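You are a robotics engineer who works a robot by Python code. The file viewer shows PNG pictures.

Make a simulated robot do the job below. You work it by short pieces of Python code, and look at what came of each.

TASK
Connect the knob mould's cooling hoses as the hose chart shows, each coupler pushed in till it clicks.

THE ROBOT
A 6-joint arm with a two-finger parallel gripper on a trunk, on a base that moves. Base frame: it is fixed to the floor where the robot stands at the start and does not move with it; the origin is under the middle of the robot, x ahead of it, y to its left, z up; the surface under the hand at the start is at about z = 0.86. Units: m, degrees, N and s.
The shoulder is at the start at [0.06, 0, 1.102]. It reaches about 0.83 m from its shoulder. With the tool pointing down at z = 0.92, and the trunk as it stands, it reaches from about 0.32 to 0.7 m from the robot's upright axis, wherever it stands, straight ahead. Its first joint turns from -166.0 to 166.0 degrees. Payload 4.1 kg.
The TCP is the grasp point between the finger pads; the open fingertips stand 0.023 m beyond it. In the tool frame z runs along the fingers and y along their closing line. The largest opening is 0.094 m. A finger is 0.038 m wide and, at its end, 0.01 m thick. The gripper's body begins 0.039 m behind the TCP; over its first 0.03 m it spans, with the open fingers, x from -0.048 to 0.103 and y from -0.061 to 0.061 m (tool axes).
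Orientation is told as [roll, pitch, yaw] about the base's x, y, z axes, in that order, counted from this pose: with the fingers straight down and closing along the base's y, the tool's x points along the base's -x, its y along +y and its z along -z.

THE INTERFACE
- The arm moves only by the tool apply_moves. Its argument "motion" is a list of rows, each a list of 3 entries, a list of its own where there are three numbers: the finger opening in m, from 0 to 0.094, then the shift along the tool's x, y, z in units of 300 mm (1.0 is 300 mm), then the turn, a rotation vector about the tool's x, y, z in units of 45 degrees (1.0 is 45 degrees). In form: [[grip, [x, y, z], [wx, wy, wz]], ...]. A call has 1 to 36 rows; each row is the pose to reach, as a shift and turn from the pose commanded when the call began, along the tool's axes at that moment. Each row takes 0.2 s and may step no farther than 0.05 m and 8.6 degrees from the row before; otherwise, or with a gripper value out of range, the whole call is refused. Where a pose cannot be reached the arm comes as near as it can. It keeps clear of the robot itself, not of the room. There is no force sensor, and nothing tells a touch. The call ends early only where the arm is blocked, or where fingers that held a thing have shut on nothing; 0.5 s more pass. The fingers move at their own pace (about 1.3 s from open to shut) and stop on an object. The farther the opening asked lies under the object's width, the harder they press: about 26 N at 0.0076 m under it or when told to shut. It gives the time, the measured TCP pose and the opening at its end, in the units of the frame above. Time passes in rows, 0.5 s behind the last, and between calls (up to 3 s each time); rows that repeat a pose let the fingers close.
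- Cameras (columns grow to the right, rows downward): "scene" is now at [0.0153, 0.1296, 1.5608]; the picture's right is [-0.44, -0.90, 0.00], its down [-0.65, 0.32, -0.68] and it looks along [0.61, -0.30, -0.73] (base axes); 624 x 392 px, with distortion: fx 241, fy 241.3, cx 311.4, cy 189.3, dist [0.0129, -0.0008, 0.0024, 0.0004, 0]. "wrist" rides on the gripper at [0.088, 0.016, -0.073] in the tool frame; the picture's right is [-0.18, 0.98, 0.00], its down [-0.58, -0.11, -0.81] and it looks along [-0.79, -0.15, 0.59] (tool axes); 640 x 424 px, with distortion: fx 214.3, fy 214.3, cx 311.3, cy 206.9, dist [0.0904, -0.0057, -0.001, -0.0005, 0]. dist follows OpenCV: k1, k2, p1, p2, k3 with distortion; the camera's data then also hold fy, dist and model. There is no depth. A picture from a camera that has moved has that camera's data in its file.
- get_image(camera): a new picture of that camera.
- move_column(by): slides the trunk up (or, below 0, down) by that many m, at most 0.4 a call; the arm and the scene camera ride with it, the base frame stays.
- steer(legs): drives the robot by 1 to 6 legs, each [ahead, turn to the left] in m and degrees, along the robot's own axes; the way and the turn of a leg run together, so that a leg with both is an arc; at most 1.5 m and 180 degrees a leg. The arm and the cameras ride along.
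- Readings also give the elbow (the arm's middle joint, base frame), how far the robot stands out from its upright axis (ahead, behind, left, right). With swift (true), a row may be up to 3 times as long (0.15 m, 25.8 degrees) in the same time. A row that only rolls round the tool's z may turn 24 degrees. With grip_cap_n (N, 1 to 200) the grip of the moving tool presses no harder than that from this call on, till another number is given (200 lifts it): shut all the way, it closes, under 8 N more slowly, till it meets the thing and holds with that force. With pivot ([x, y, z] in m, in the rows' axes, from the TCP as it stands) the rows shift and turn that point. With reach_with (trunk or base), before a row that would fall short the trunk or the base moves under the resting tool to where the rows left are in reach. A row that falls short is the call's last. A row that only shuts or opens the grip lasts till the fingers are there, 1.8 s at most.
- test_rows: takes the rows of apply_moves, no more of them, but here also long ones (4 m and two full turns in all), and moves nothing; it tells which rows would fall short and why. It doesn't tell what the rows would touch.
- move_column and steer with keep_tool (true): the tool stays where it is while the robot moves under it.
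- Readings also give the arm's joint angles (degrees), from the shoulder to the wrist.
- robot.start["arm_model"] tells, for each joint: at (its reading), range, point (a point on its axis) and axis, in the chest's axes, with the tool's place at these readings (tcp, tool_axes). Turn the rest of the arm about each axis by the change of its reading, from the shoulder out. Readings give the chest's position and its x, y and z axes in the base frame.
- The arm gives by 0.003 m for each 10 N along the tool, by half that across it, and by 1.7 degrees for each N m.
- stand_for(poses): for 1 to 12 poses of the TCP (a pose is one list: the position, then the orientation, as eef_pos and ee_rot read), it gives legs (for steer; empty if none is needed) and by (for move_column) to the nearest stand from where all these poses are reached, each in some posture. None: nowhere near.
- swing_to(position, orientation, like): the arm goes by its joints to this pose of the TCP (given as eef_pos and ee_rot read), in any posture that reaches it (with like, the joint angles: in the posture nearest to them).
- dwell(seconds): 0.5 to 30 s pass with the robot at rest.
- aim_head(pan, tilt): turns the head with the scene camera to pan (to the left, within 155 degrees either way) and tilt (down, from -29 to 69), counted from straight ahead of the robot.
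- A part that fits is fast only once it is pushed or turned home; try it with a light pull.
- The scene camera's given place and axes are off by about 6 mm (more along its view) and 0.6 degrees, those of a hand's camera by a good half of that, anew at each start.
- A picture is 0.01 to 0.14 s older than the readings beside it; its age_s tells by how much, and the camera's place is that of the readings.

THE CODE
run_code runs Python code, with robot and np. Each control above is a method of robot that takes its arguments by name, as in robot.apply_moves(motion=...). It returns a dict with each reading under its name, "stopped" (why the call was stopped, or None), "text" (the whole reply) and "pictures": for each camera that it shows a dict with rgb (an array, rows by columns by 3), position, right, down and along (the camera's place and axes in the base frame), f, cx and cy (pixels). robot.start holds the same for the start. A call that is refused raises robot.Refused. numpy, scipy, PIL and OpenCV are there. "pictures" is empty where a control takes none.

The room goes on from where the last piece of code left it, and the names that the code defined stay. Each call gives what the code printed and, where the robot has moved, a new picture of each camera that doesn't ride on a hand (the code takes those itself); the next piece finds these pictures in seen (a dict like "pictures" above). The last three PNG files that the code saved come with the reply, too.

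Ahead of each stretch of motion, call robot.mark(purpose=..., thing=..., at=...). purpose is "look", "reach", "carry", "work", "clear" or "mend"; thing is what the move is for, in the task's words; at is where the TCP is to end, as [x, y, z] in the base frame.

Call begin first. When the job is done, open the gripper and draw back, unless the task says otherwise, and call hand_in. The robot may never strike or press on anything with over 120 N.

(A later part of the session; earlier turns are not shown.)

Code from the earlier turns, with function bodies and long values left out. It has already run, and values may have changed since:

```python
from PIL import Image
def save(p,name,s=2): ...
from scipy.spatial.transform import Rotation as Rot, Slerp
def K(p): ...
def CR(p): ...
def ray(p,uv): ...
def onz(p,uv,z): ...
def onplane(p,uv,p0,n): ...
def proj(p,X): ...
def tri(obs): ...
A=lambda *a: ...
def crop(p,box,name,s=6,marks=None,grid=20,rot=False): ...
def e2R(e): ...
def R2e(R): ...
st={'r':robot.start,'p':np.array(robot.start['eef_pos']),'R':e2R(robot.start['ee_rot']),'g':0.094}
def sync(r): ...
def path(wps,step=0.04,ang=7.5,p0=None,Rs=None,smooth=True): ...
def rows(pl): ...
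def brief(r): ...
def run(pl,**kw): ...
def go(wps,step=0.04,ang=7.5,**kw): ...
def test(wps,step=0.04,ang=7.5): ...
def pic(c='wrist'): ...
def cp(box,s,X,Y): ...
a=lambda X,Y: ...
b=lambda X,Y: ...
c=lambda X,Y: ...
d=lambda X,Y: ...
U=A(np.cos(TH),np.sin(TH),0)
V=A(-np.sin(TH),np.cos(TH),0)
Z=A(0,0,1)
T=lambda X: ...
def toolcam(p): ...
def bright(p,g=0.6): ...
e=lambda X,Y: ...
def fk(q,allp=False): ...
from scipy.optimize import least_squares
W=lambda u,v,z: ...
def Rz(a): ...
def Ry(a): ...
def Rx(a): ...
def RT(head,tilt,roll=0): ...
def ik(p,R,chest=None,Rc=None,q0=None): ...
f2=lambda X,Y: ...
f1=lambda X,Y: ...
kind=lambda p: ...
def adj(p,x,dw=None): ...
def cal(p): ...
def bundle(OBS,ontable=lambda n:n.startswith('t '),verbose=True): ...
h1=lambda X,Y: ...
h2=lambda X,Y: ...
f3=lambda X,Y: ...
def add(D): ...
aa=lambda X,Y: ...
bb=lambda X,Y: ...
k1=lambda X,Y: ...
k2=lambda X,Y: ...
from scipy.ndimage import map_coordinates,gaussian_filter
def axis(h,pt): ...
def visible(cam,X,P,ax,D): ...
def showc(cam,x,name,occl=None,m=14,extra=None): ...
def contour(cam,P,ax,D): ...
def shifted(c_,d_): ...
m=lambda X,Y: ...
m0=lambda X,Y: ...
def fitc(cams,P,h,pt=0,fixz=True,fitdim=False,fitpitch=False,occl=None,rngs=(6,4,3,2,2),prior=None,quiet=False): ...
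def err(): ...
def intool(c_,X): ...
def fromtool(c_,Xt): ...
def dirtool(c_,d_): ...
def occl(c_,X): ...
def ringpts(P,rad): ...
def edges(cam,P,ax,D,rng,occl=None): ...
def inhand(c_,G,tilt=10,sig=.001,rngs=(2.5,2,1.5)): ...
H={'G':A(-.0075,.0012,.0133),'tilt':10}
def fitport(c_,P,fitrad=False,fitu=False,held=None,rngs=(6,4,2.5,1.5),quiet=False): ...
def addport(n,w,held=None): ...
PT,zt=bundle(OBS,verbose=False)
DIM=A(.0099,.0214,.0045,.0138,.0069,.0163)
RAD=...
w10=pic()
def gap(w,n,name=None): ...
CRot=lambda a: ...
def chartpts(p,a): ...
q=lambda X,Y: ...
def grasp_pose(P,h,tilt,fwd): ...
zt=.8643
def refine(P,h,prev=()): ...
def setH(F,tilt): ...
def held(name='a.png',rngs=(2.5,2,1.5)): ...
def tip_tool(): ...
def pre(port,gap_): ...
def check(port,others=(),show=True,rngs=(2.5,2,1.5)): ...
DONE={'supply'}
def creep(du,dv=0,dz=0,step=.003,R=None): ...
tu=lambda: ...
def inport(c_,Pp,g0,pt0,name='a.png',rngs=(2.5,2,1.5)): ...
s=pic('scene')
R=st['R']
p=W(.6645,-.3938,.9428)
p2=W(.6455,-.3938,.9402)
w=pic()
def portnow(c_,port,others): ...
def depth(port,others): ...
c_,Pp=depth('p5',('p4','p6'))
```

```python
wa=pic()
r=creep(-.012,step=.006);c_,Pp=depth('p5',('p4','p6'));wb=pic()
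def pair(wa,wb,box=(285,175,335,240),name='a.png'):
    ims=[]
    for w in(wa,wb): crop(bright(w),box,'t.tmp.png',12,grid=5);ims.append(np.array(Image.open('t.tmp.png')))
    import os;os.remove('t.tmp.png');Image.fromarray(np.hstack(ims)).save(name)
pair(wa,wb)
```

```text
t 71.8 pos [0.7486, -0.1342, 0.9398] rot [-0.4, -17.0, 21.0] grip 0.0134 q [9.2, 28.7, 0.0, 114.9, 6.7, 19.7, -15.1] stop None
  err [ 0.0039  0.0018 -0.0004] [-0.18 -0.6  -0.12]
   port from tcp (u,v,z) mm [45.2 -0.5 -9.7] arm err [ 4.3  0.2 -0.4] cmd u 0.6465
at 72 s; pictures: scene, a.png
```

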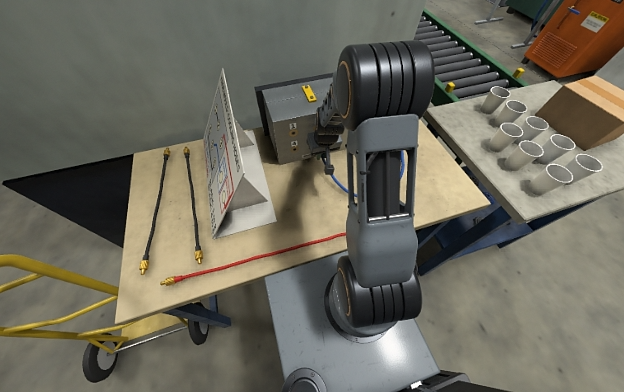

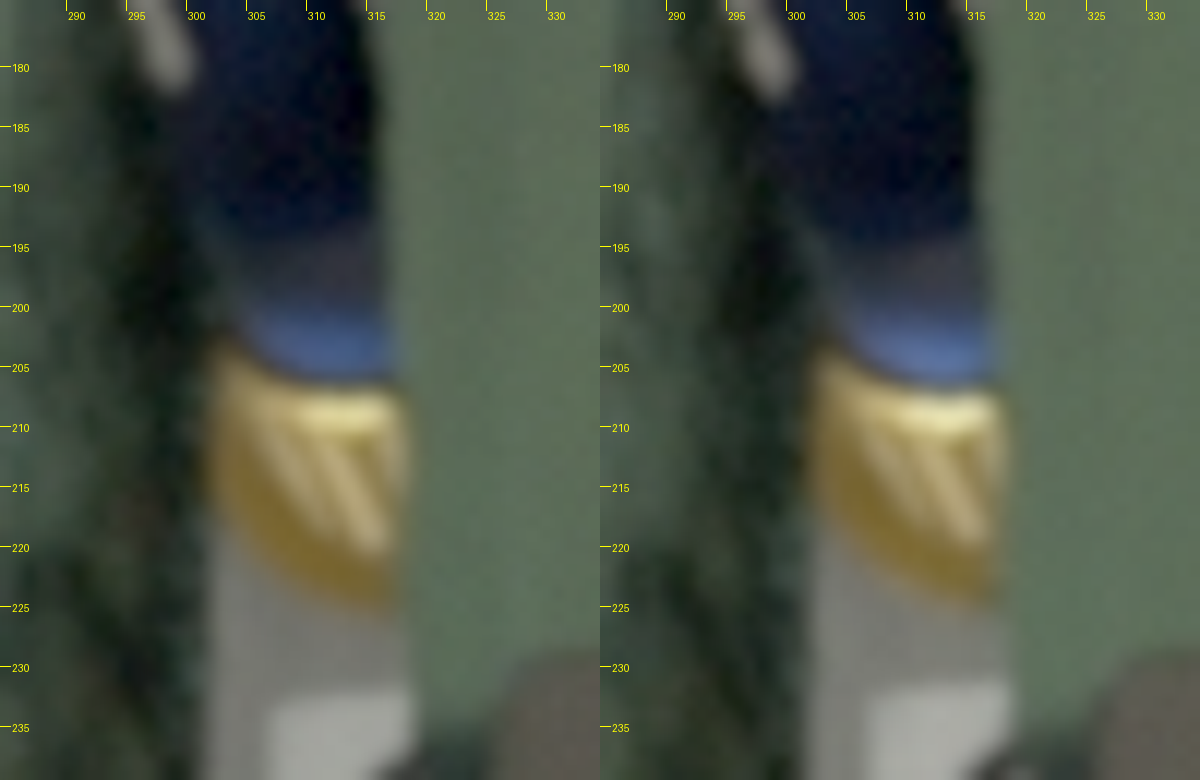

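```python
p=st['p']+U*.0035;R=st['R']
robot.mark(purpose='clear',thing='blue hose coupler in port 5',at=W(.645,-.39,1.05).tolist())
run([(p,R,0),(p,R,.04)]+path([(p+Z*.04-U*.004,R,.04),(W(.645,-.39,1.05),RT(5,12),.04)],step=.035,p0=p))
w=pic();DONE.add('p5');gap(w,'p5','a.png');gap(w,'supply');save(w,'b.png',2)
```

```text
t 74.2 pos [0.7403, -0.1316, 1.0479] rot [-0.2, -12.1, 26.0] grip 0.0404 q [8.9, 16.9, 0.0, 109.1, 4.1, 42.3, -16.8] stop None
  err [-0.0016  0.0013 -0.0021] [-0.13 -0.18 -0.04]
p5 gap mm 2.3
a.png box (268, 56, 336, 151) scale 9
supply gap mm -2.9
at 74 s; pictures: scene, a.png, b.png
```

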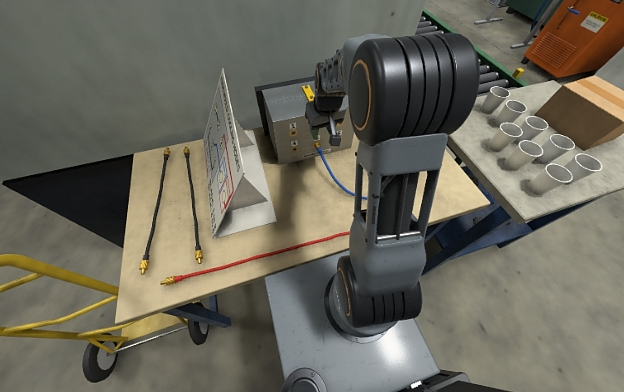

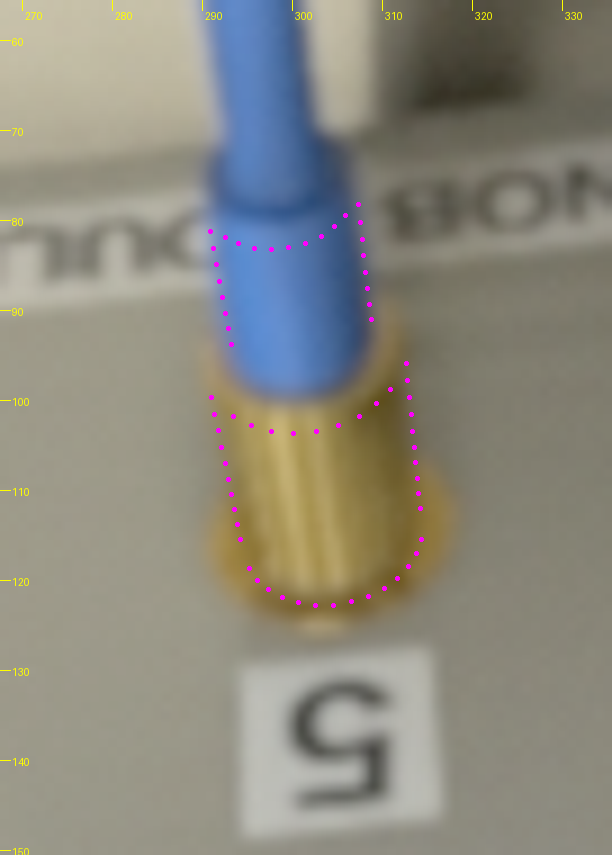

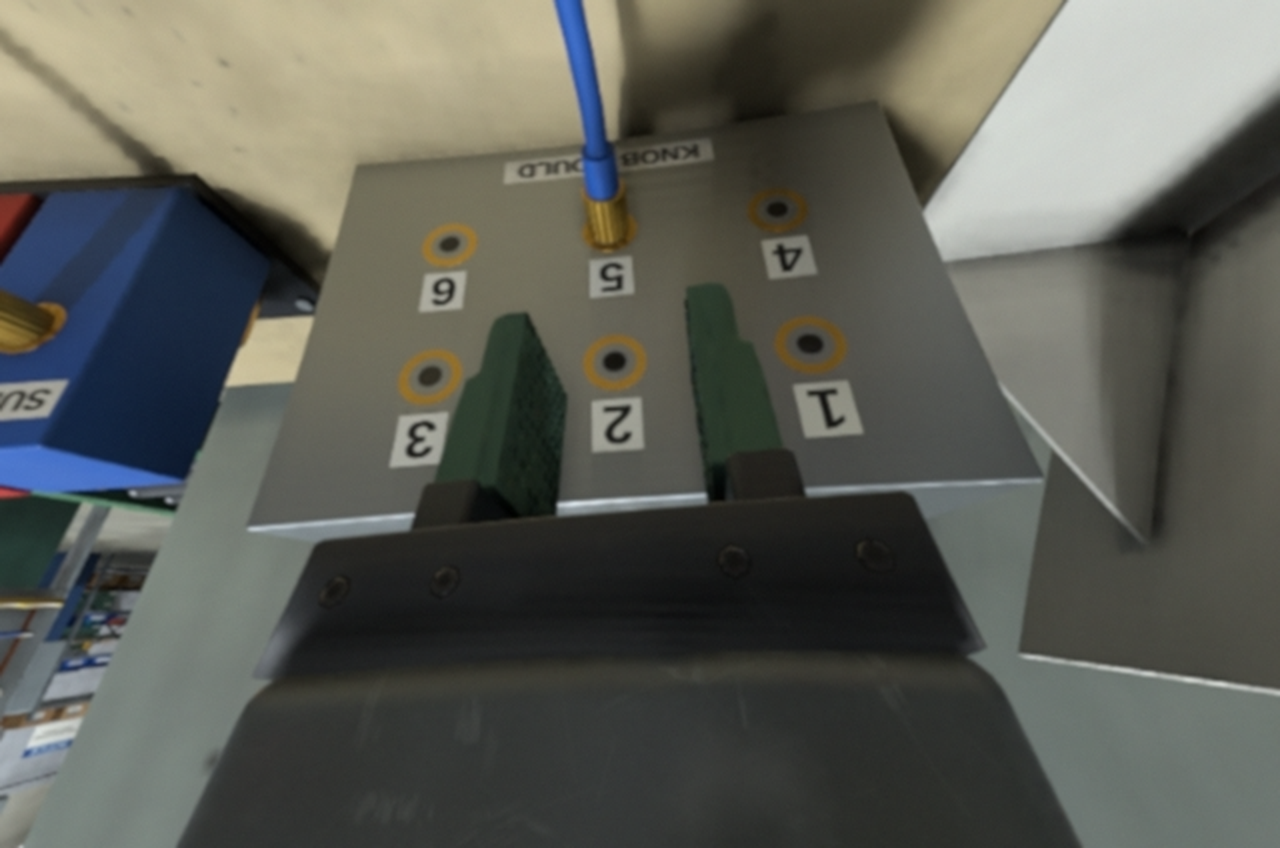

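```python
w=pic();w12=w
def pnp(c_,names):
    obs=[(PT[n],proj(c_,fitport(c_,PT[n],held=np.r_[PT[n],0,0,DIM] if n in DONE else None,quiet=True)[:3])[0],.15 if n not in DONE else .5) for n in names]
    mk=lambda t:adj(c_,np.zeros(6),np.r_[t[:3]*1e-3,t[3:]*.002])
    s=least_squares(lambda t:np.concatenate([(proj(mk(t),P)[0]-uv)/sg for P,uv,sg in obs]+[t]),np.zeros(6),loss='soft_l1',f_scale=2);print('pnp',s.x.round(1),'res',np.abs(s.fun[:-6]).max().round(1));return mk(s.x)
def standout(c_,n,name=None):
    P=PT[n];o=c_['position']-P;e1=o-U*(o@U);e1/=np.linalg.norm(e1);e2=np.cross(U,e1);ss=np.arange(.012,.036,.0001);im=c_['rgb'].astype(float);out=[]
    for t in np.radians([-30,-15,0,15,30]):
        uv=proj(c_,P-ss[:,None]*U+.007*(np.cos(t)*e1+np.sin(t)*e2));pr=np.stack([map_coordinates(im[...,k],[uv[:,1],uv[:,0]],order=1) for k in range(3)],-1)
        y=(pr[:,0]+pr[:,1])/2-pr[:,2]-np.abs(pr[:,0]-1.25*pr[:,1]);g=gaussian_filter(y,6,order=1,mode='nearest');out.append(ss[g.argmin()])
    print(n,'shoulder stands out mm',np.round(np.array(out)*1e3,1),'median %.1f'%(np.median(out)*1e3))
    if name: showc(bright(c_),np.r_[P,0,0,DIM],name,lambda c,X:(X-P)@U>.0005,m=12,extra=ringpts(P,RAD)[0][:36])
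standout(pnp(cal(w12),['p1','p2','p3','p4','p6']),'p5','a.png')
DONE.discard('p5');standout(pnp(cal(w10),['return','p2','p3','p5','p6']),'supply','b.png');DONE.add('p5')
```

```text
pnp [ 2.5 -0.7  0.8 -0.6  0.6  0.3] res 1.3
p5 shoulder stands out mm [21.7 22.  22.  21.9 21.9] median 21.9
a.png box (278, 64, 329, 140) scale 11
pnp [ 0.1 -0.1  0.7 -0.5  0.6  0. ] res 1.5
supply shoulder stands out mm [21.2 21.1 21.  21.  20.9] median 21.0
b.png box (238, 45, 294, 126) scale 11
at 74 s; pictures: a.png, b.png
```

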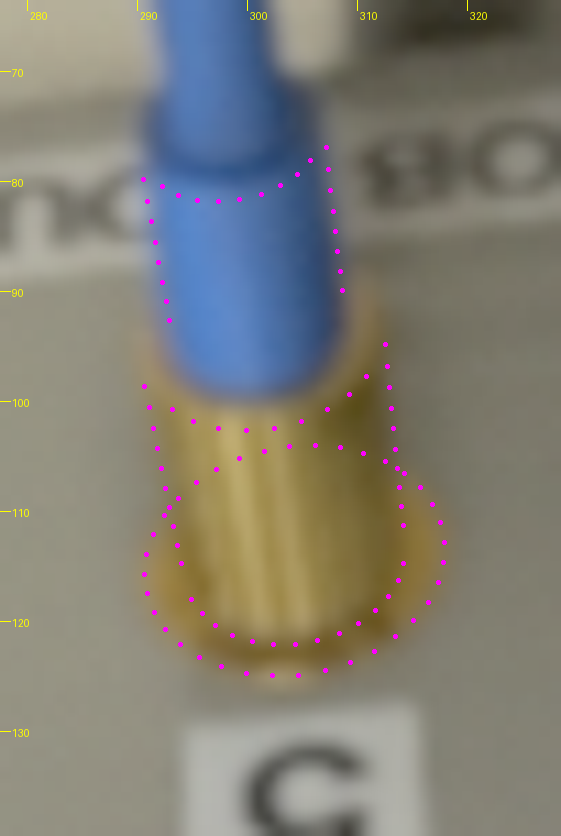

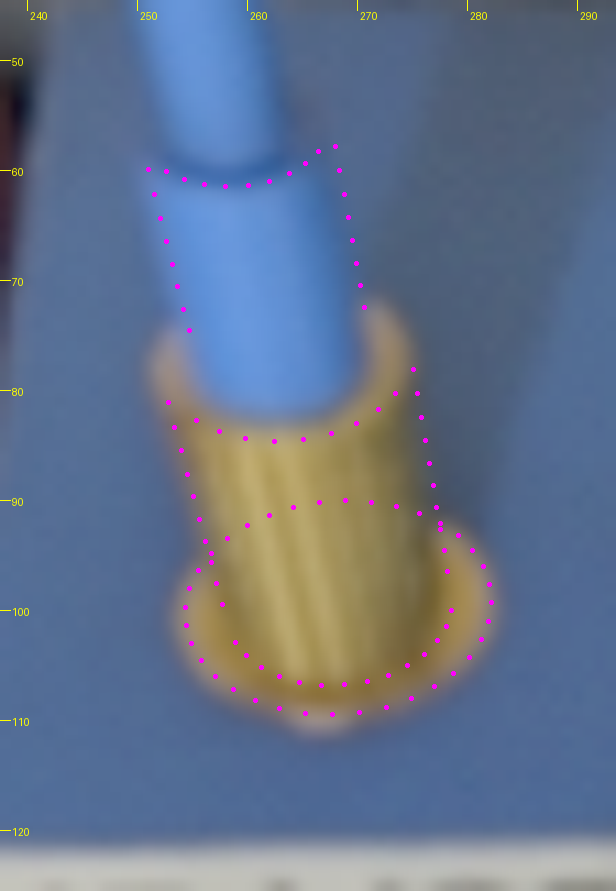

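```python
cs=cal(pic('scene'))
x=fitc([cs],onz(cs,q(402,893),zt+.01),182,rngs=(2,1.5,1));PK2,hK2=x[:3],x[3]
x=fitc([cs],onz(cs,q(151,938),zt+.01),173,rngs=(2,1.5,1));PK1,hK1=x[:3],x[3]
TF,FW=12,.046
gp,gR=grasp_pose(PK2,182,TF,FW)
robot.mark(purpose='reach',thing='black hose coupler',at=gp.tolist())
wp=[(W(.53,-.31,1.19),RT(50,12),.04),(W(.44,-.10,1.21),RT(120,12),.036),(W(.455,.04,1.09),RT(170,12),.034),(gp+Z*.05,gR,.034)];test(wp)
r=go(wp,step=.04,ang=8)
wA=pic();cA=cal(wA)
x=fitc([cA],PK2,182,occl=occl,rngs=(10,7,4,3,2));x2=fitc([cA],x[:3],x[3],fixz=False,occl=occl);showc(bright(cA),x,'a.png',occl);save(wA,'b.png',2)
```

```text
fit [0.4354 0.038  0.8743] head 184.1 pitch -0.0 dim  rms 0.24 n 75 sd [0.0005 0.0005 0.     1.3376 0.001 ] []
fit [0.453  0.1817 0.8743] head 172.2 pitch 0.0 dim  rms 0.28 n 77 sd [0.0004 0.0005 0.     1.2265 0.001 ] []
every row is in reach
t 79.9 pos [0.436, 0.2097, 0.9342] rot [0.1, -12.1, -157.3] grip 0.0334 q [-48.5, 39.7, 0.0, 95.3, 10.7, 53.9, -140.2] stop None
  err [ 0.0008  0.0002 -0.0019] [-0.13  0.05 -0.28]
fit [0.4348 0.0372 0.8743] head 182.5 pitch -0.0 dim  rms 0.43 n 76 sd [0.0003 0.0002 0.     0.4512 0.001 ] []
fit [0.4312 0.0375 0.8715] head 182.7 pitch 0.0 dim  rms 0.38 n 75 sd [0.0011 0.0004 0.0009 0.4392 0.001 ] []
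a.png box (286, 111, 343, 187) scale 11
at 80 s; pictures: scene, a.png, b.png
```

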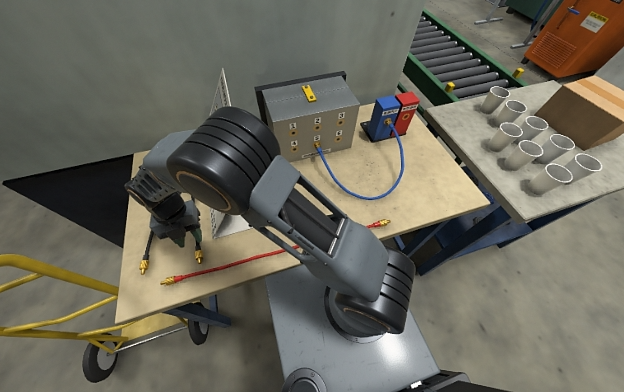

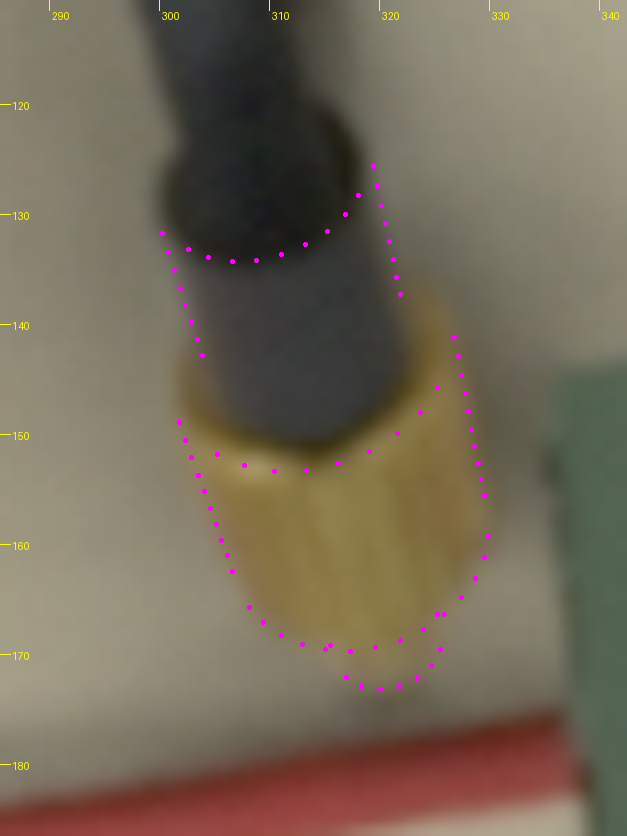

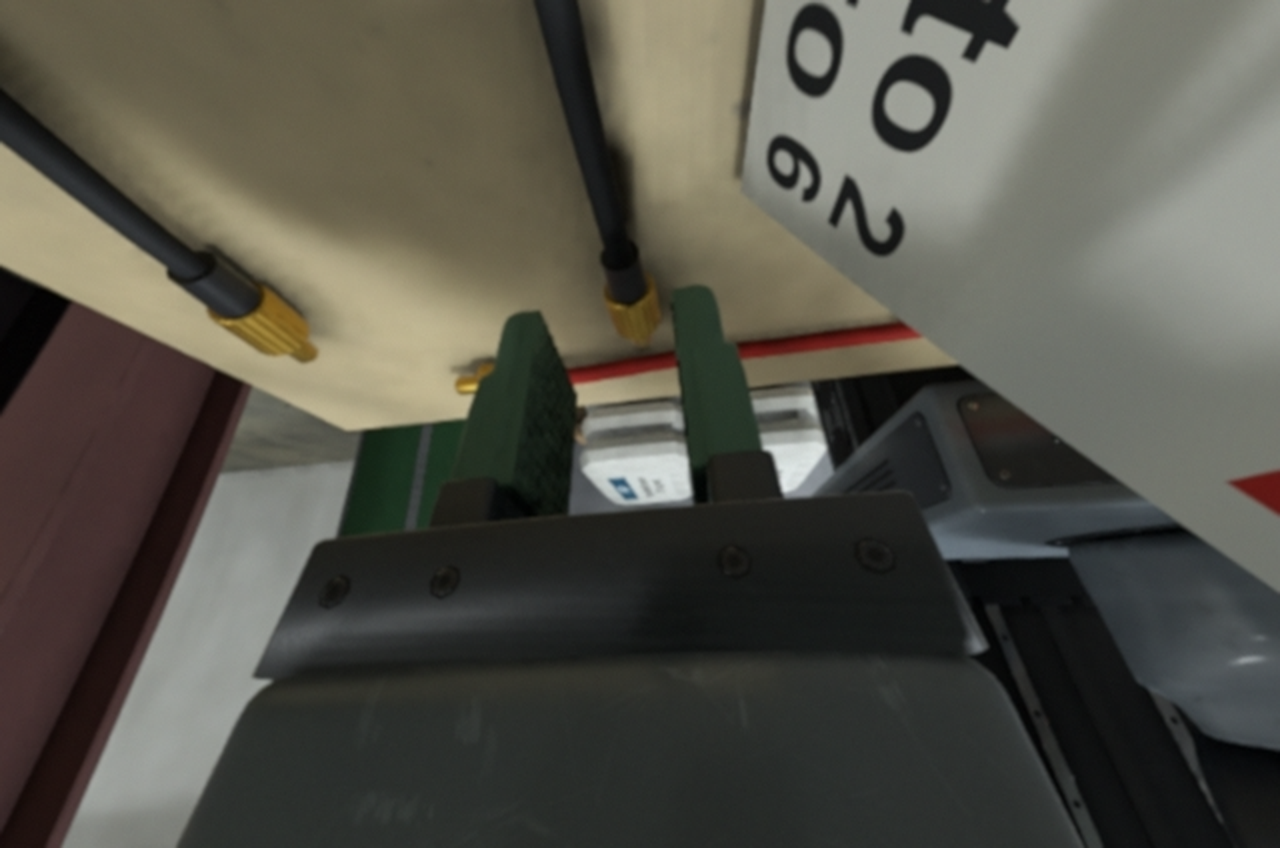

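```python
print(T(onz(cA,(371,90),zt)))
PK=x[:3]*.75+x2[:3]*.25;PK[2]=zt+.01;hK=182.6
gp,gR=grasp_pose(PK,hK,TF,FW)
r=go([(gp-err()*.6,gR,.03)],step=.02)
x=refine(PK,hK,[wA])
```

```text
[ 0.483  -0.0023  0.8643]
t 81.1 pos [0.4351, 0.2064, 0.8867] rot [0.2, -11.9, -156.5] grip 0.0303 q [-48.5, 45.3, 0.0, 95.1, 11.4, 48.6, -142.4] stop None
  err [ 0.0017 -0.0022 -0.0005] [-0.14 -0.17 -0.06]
fit [0.4367 0.0359 0.8743] head 182.4 pitch 0.0 dim  rms 0.54 n 71 sd [0.0003 0.0002 0.     0.4744 0.001 ] []
fit [0.4313 0.0362 0.8719] head 182.9 pitch 0.0 dim  rms 0.40 n 146 sd [0.001  0.0004 0.0005 0.3183 0.001 ] [-0.0002  0.0012 -0.0002]
a.png box (260, 145, 371, 262) scale 7
   fwd 43.5 side -0.2 down 11.1 in tool [-0.0403  0.0002  0.0198]
   fwd 48.9 side -1.2 down 13.5 in tool [-0.045  -0.0003  0.0233]
tcp [0.4802 0.0368 0.8867] head -177.39999999999998
at 81 s; pictures: scene, a.png
```

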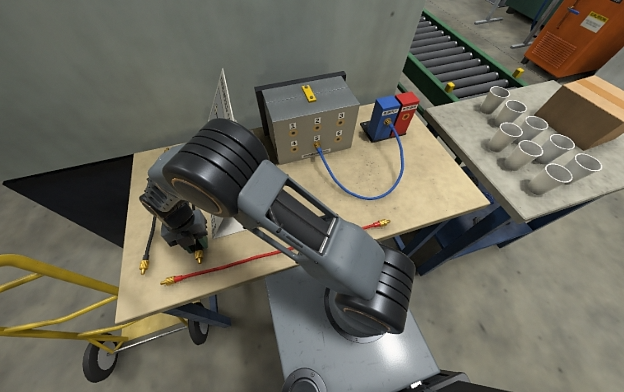

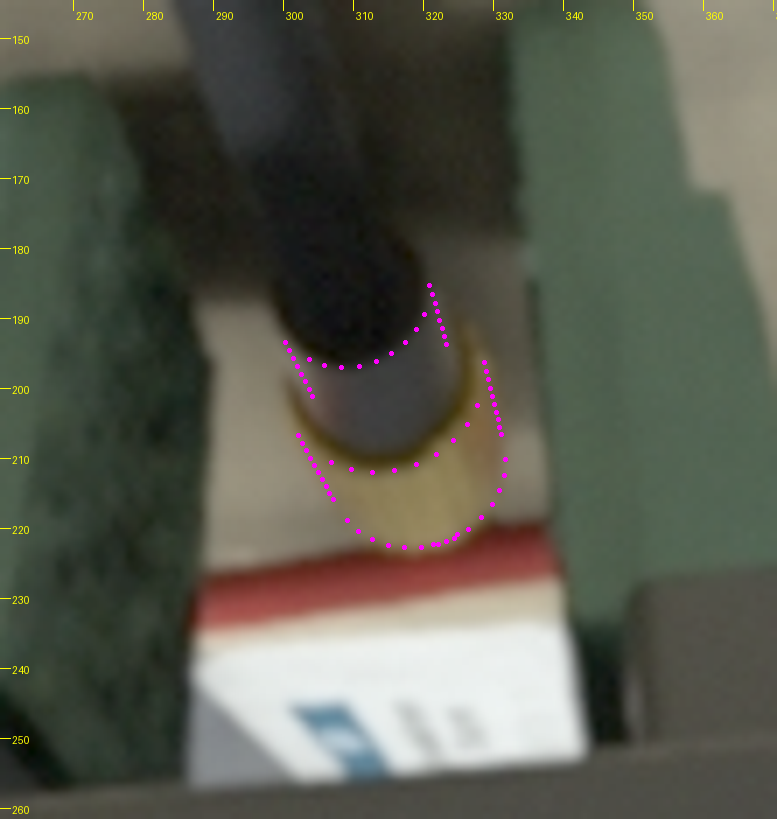

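```python
def front_from(x,c_,down):
    o=c_['position'];d_=x[:3]-o;tc_=fromtool(c_,A(0,.0007,0));return intool(c_,o+d_*((tc_[2]-down-o[2])/d_[2]))
F=front_from(x,cal(H['w']),.0124);print(F)
r=run([(st['p'],st['R'],0)]);setH(F,TF);x=held();wref=H['w']
```

```text
[-0.0428 -0.      0.0217]
t 81.9 pos [0.4354, 0.2066, 0.8867] rot [0.1, -11.8, -156.4] grip 0.0136 q [-48.6, 45.2, 0.0, 95.3, 11.3, 48.3, -142.3] stop None
  err [ 0.002  -0.002  -0.0005] [-0.01 -0.22  0.02]
fit [0.4331 0.0357 0.8739] head -177.5 pitch -0.2 dim  rms 0.32 n 21 sd [0.0009 0.0005 0.0006 0.8152 0.9788] []
in hand: front [-0.043   0.0005  0.0213] grip pt [-0.0293  0.0005  0.0184] tilt needed 11.8 yaw -0.1
a.png box (280, 165, 352, 243) scale 11
at 82 s; pictures: scene, a.png
```

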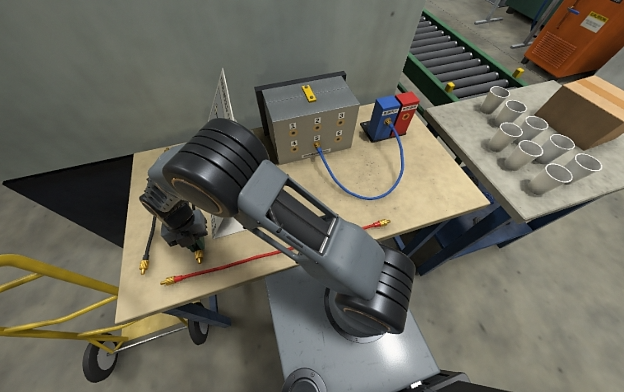

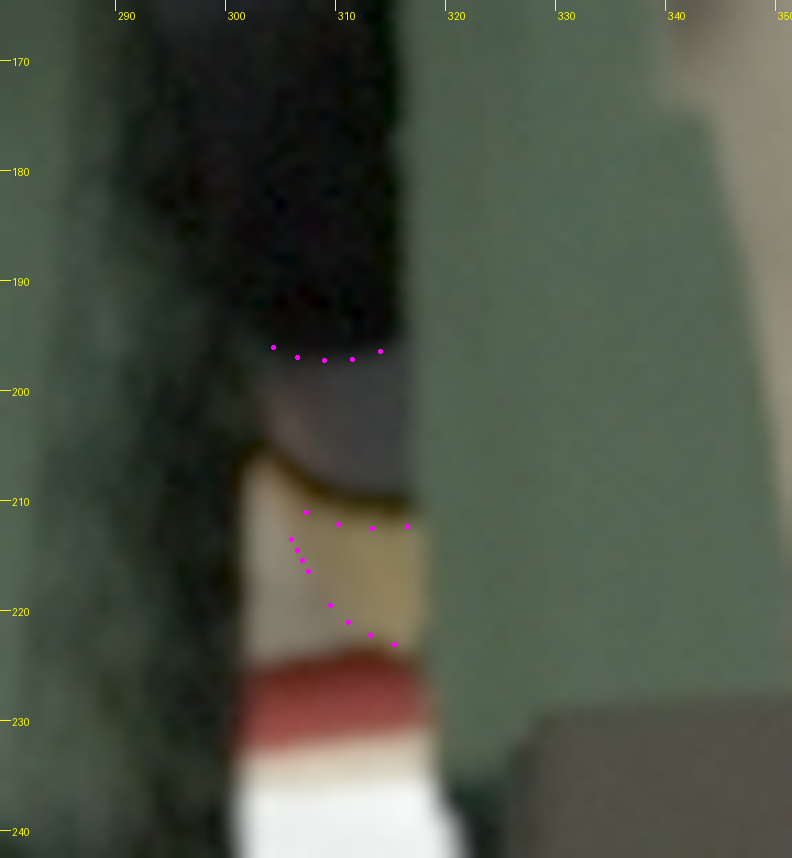

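```python
pp,pR=pre('p6',.015)
robot.mark(purpose='carry',thing='black hose coupler to port 6',at=pp.tolist())
wp=[(W(.475,.045,.97),RT(182,12),0),(W(.42,.09,1.2),RT(165,12),0),(W(.39,.125,1.31),RT(120,12),0),(W(.40,.09,1.32),RT(92,14),0)];test(wp)
r=go(wp,step=.035,ang=6.5)
s=pic('scene');save(s,'a.png',2.3)
```

```text
every row is in reach
t 86.8 pos [0.3434, 0.2305, 1.3173] rot [0.0, -13.9, 112.8] grip 0.0135 q [-60.8, 12.7, 0.0, 68.0, 7.1, 87.3, -30.7] stop None
  err [ 0.0022  0.0031 -0.0027] [-0.09 -0.04 -0.2 ]
at 87 s; pictures: scene, a.png
```

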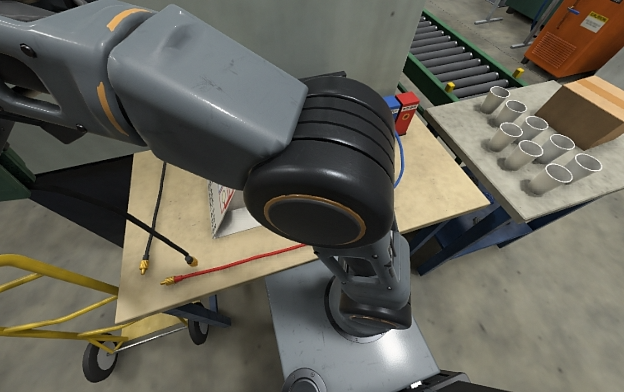

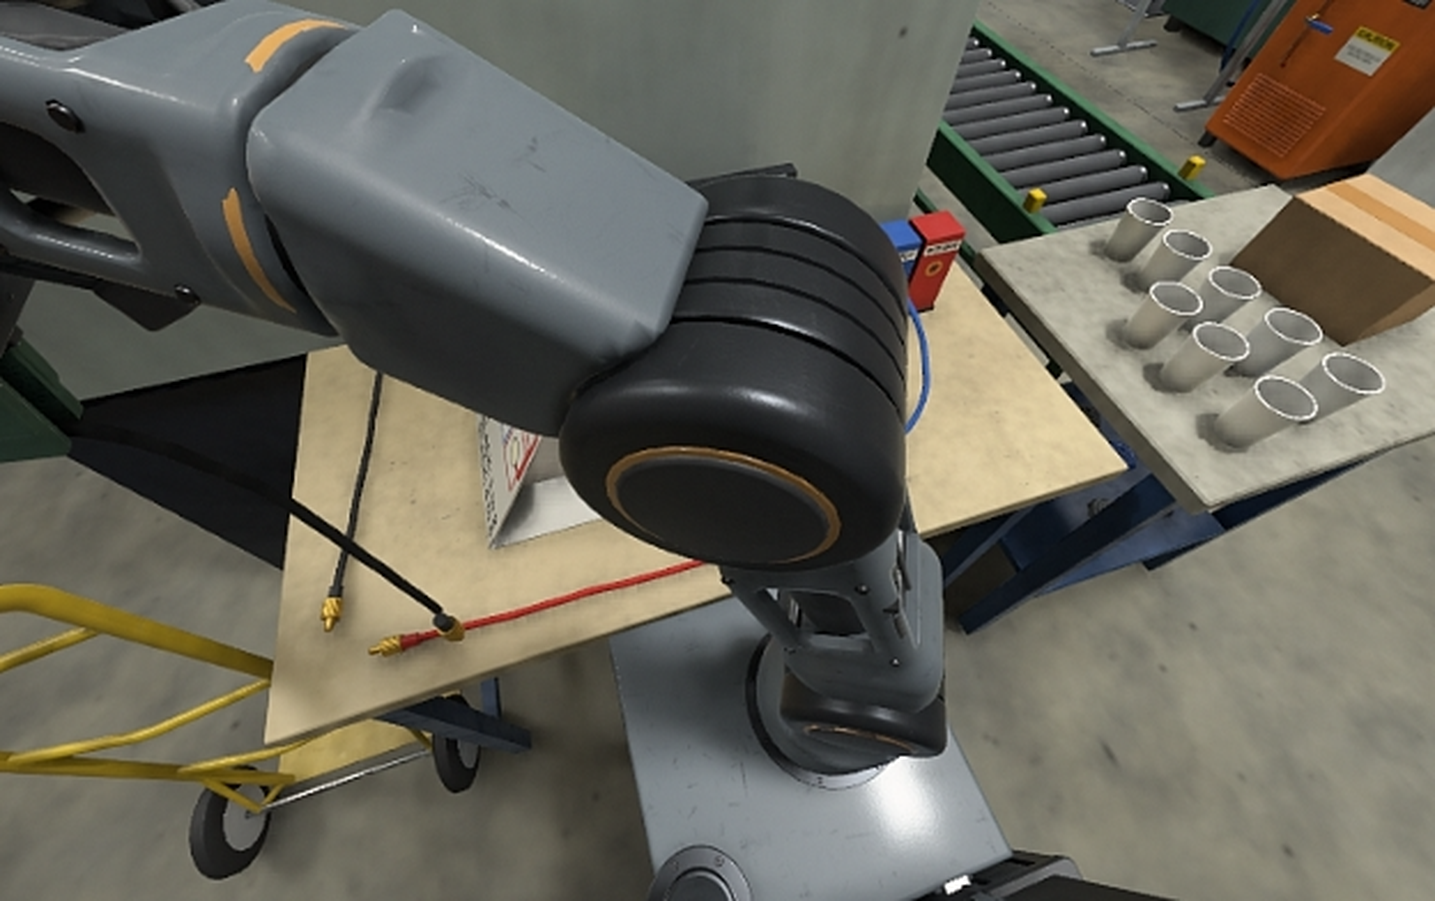

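```python
s=pic('scene');cs=cal(s);tcp=np.array(st['r']['eef_pos']);n=st['R'][:,1]
im=s['rgb'].astype(int);mk=(im[...,0]-im[...,2]>70)&(im[...,1]-im[...,2]>45)&(im[...,2]<80);mk[:,:182]=0;mk[:,240:]=0;mk[:220]=0;mk[290:]=0
yy,xx=np.nonzero(mk);print(xx.mean(),yy.mean(),T(onplane(cs,(xx.mean(),yy.mean()),tcp,n)-tcp))
for uv in [(200,460),(295,508),(380,565),(440,615),(455,632)]: print(T(onplane(cs,A(*uv)/2.3,tcp,n)-tcp))
crop(bright(s),(0,130,300,330),'b.png',4);x=held()
```

```text
186.21428571428572 245.39285714285714 [ 0.0028 -0.0814 -0.2886]
[ 0.0014 -0.0388 -0.0677]
[ 0.0017 -0.0489 -0.1419]
[ 0.0018 -0.0508 -0.2613]
[ 0.0015 -0.043  -0.4151]
[ 0.0012 -0.0352 -0.4807]
fit [0.4013 0.1396 1.3069] head 91.7 pitch 2.6 dim  rms 0.23 n 20 sd [0.0005 0.0009 0.0005 0.8059 0.8889] []
in hand: front [-0.043   0.0003  0.0212] grip pt [-0.0292  0.0004  0.0184] tilt needed 11.4 yaw -0.3
a.png box (280, 165, 352, 243) scale 11
at 91 s; pictures: b.png, a.png
```

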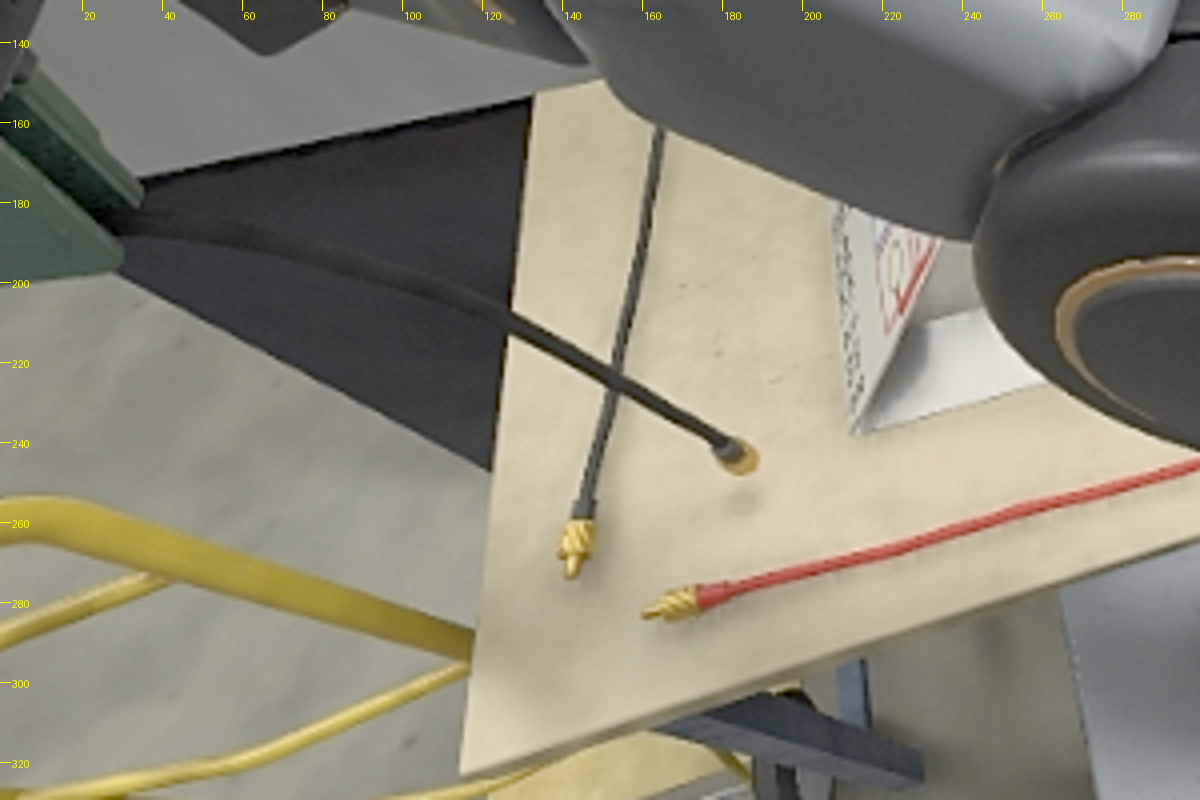

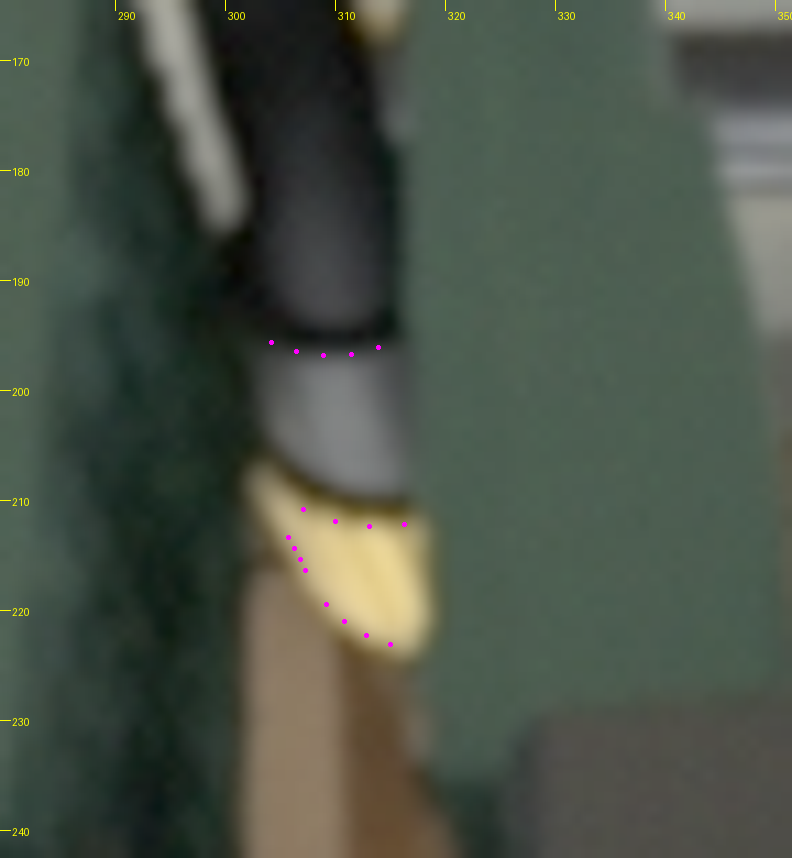

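```python
def flow(wps,step=.03,ang=6,ramp=5,**kw):
    fine=path(wps,step/8,ang/8,smooth=False);P=np.array([st['p']]+[f[0] for f in fine]);Rs=[st['R']]+[f[1] for f in fine];G=[st['g']]+[f[2] for f in fine];N=len(P)-1
    k=min(N,40);Q=gaussian_filter(np.vstack([2*P[0]-P[k:0:-1],P,2*P[-1]-P[-2:-k-2:-1]]),(6,0))[k:k+N+1]
    n=max(2*ramp,int(np.ceil(N/8))+ramp);w=np.minimum(1,np.minimum(np.arange(n)+.5,np.arange(n)[::-1]+.5)/ramp);s=np.minimum(N,np.cumsum(w)/w.sum()*N)
    sl=Slerp(np.arange(N+1),Rot.from_matrix(np.array(Rs)))
    return run([(A(*[np.interp(t,np.arange(N+1),Q[:,j]) for j in range(3)]),sl(t).as_matrix(),G[int(np.ceil(t))]) for t in s],**kw)
H['G']=A(-.0292,.0005,.0185);H['tilt']=11.7
pp,pR=pre('p6',.012)
wp=[(W(.44,-.05,1.29),RT(80,12),0),(W(.47,-.16,1.25),RT(60,12),0),(W(.52,-.30,1.17),RT(35,12),0),(W(.57,-.42,1.04),RT(12,12),0),(W(.60,-.467,.96),RT(1,12),0),(pp,pR,0)];test(wp)
r=flow(wp,step=.03)
dd=check('p6',('p5','p4'));save(H['w'],'b.png',2);crop(pic('scene'),(170,80,440,300),'c.png',4.5)
```

```text
every row is in reach
t 100.5 pos [0.7537, -0.2186, 0.9411] rot [-0.1, -11.8, 20.8] grip 0.0136 q [20.2, 29.7, 0.0, 111.8, 8.6, 27.7, -27.3] stop None
  err [-0.001  -0.0003 -0.0011] [-0.06 -0.13 -0.22]
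fit [ 0.6753 -0.4737  0.9267] head 0.0 pitch -2.9 dim  rms 0.42 n 21 sd [0.0009 0.0005 0.0006 0.8386 1.042 ] []
in hand: front [-0.0424  0.0008  0.0229] grip pt [-0.0288  0.0007  0.0194] tilt needed 14.5 yaw 0.3
port [ 0.6985 -0.4736  0.9295]  rms 0.16 n 15 [324.1666 222.8397]
own ring: fitted tip [9.4 0.1 3.5] nominal tip [9.2 0.5 1.2]
port [ 0.6985 -0.3944  0.9296]  rms 0.20 n 24 [425.3031 212.7293]
port [ 0.6985 -0.3148  0.9293]  rms 0.14 n 108 [557.1482 199.6067]
all rings: shift [ 0.2 -0.  -0.7] fitted tip [ 9.7 -0.1  3.3] nominal tip [9.4 0.2 1. ] res [ 0.4 -1.   0.   0.6 -0.6 -0.4]
arm err mm [-1.1  0.1 -1.1] tcp [ 0.6253 -0.4742  0.9411] cmd [ 0.6264 -0.4743  0.9422]
a.png box (287, 170, 346, 250) scale 11
at 100 s; pictures: scene, a.png, b.png, c.png
```

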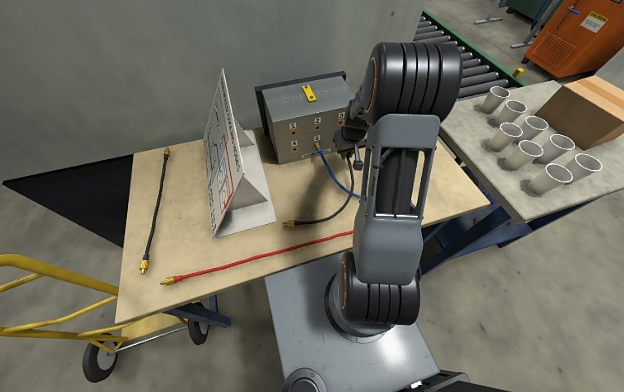

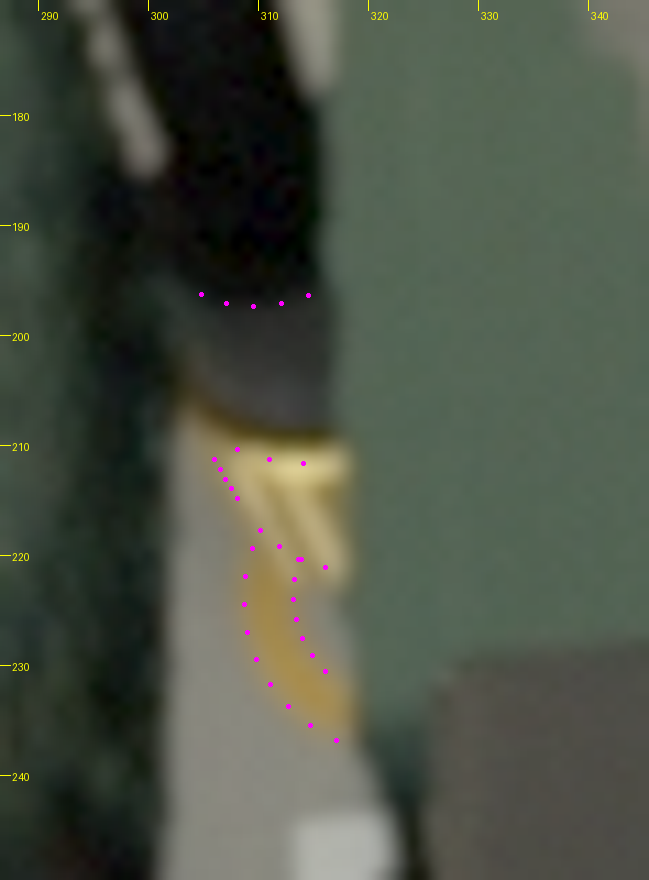

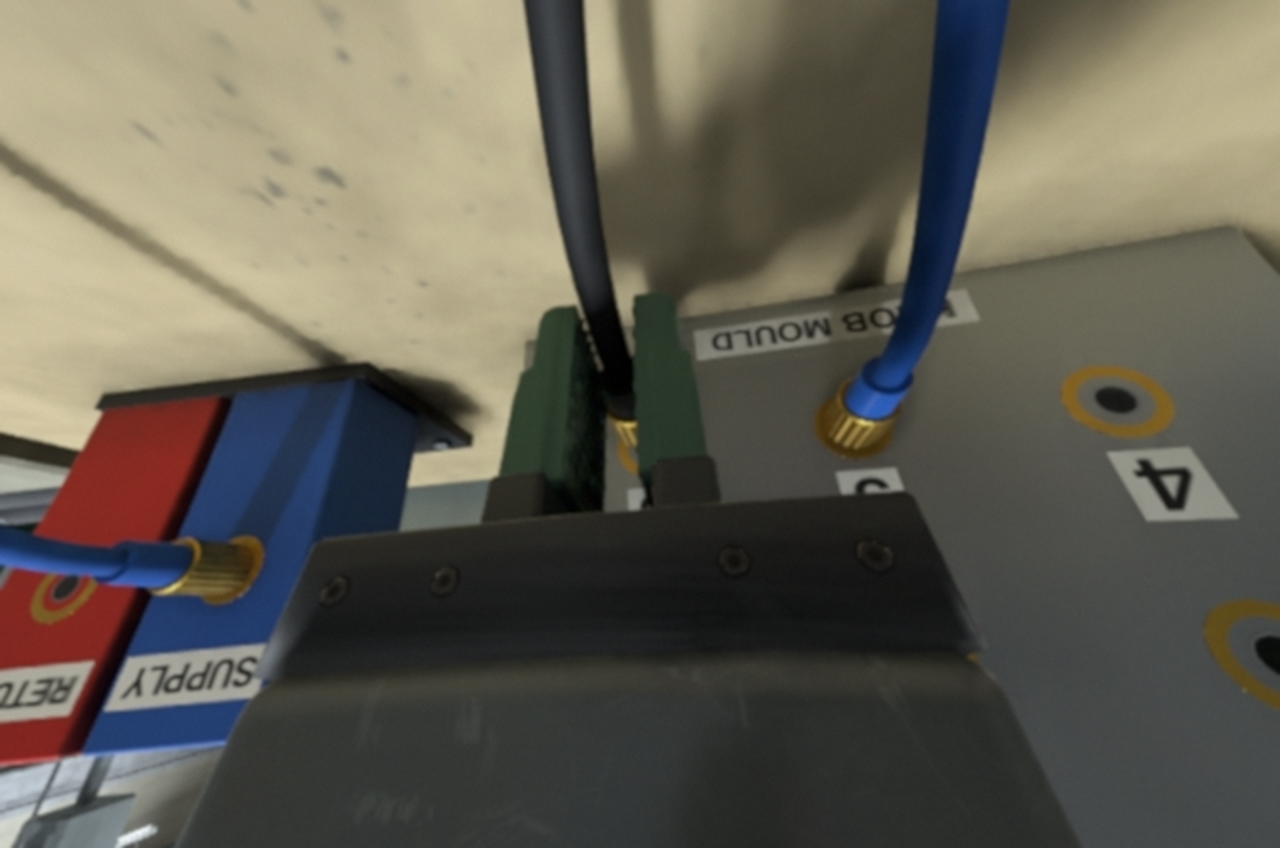

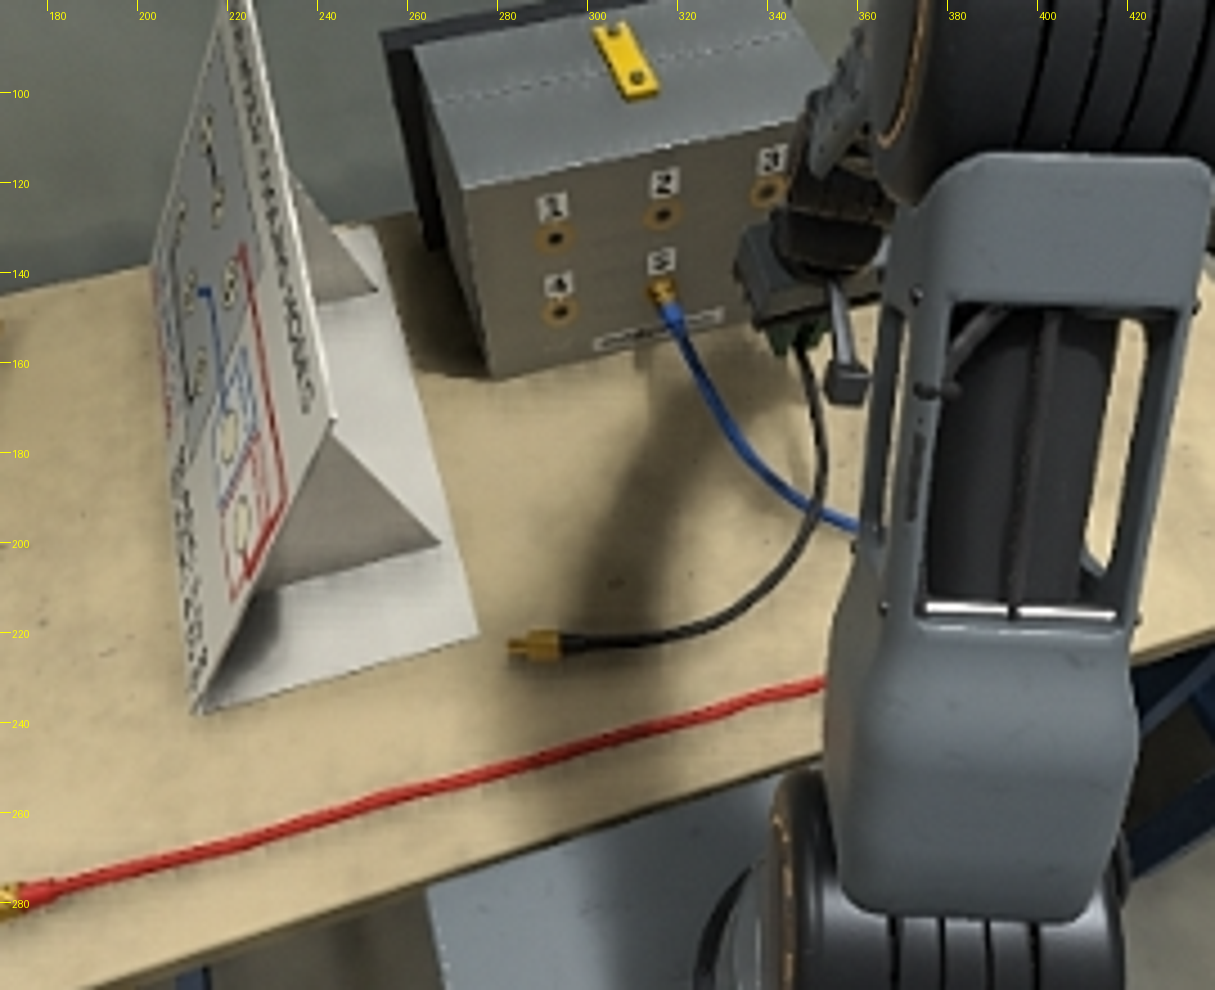

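```python
robot.mark(purpose='work',thing='black hose coupler into port 6',at=(st['p']+U*.024).tolist())
r=creep(.0065,.0002,.001,step=.0035)
dd=check('p6',('p5','p4'),show=False);pair(wref,H['w'])
```

```text
t 101.3 pos [0.7624, -0.2153, 0.9413] rot [-0.1, -11.8, 20.8] grip 0.0136 q [19.9, 30.4, 0.0, 110.3, 8.2, 28.5, -26.6] stop None
  err [ 0.0017  0.0005 -0.0019] [-0.06 -0.13 -0.22]
fit [ 0.681  -0.4713  0.9286] head 0.1 pitch -2.5 dim  rms 0.41 n 21 sd [0.0009 0.0005 0.0006 0.8242 1.0146] []
in hand: front [-0.0424  0.0007  0.0228] grip pt [-0.0288  0.0007  0.0193] tilt needed 14.2 yaw 0.2
port [ 0.6985 -0.472   0.9295]  rms 0.10 n 12 [322.0641 218.5974]
own ring: fitted tip [ 3.7 -0.7  1.6] nominal tip [ 3.5 -0.4 -0.6]
port [ 0.6985 -0.3921  0.9301]  rms 0.18 n 23 [426.8111 208.1012]
port [ 0.6985 -0.3116  0.9299]  rms 0.12 n 108 [564.6671 193.5981]
all rings: shift [-1.4  1.8  0.4] fitted tip [ 2.3 -0.7  2.5] nominal tip [ 2.1 -0.4  0.4] res [ 0.6 -0.9 -0.2  0.1 -0.4  1.1]
arm err mm [ 1.7 -0.1 -1.9] tcp [ 0.6346 -0.4742  0.9413] cmd [ 0.6329 -0.4741  0.9432]
at 101 s; pictures: scene, a.png
```

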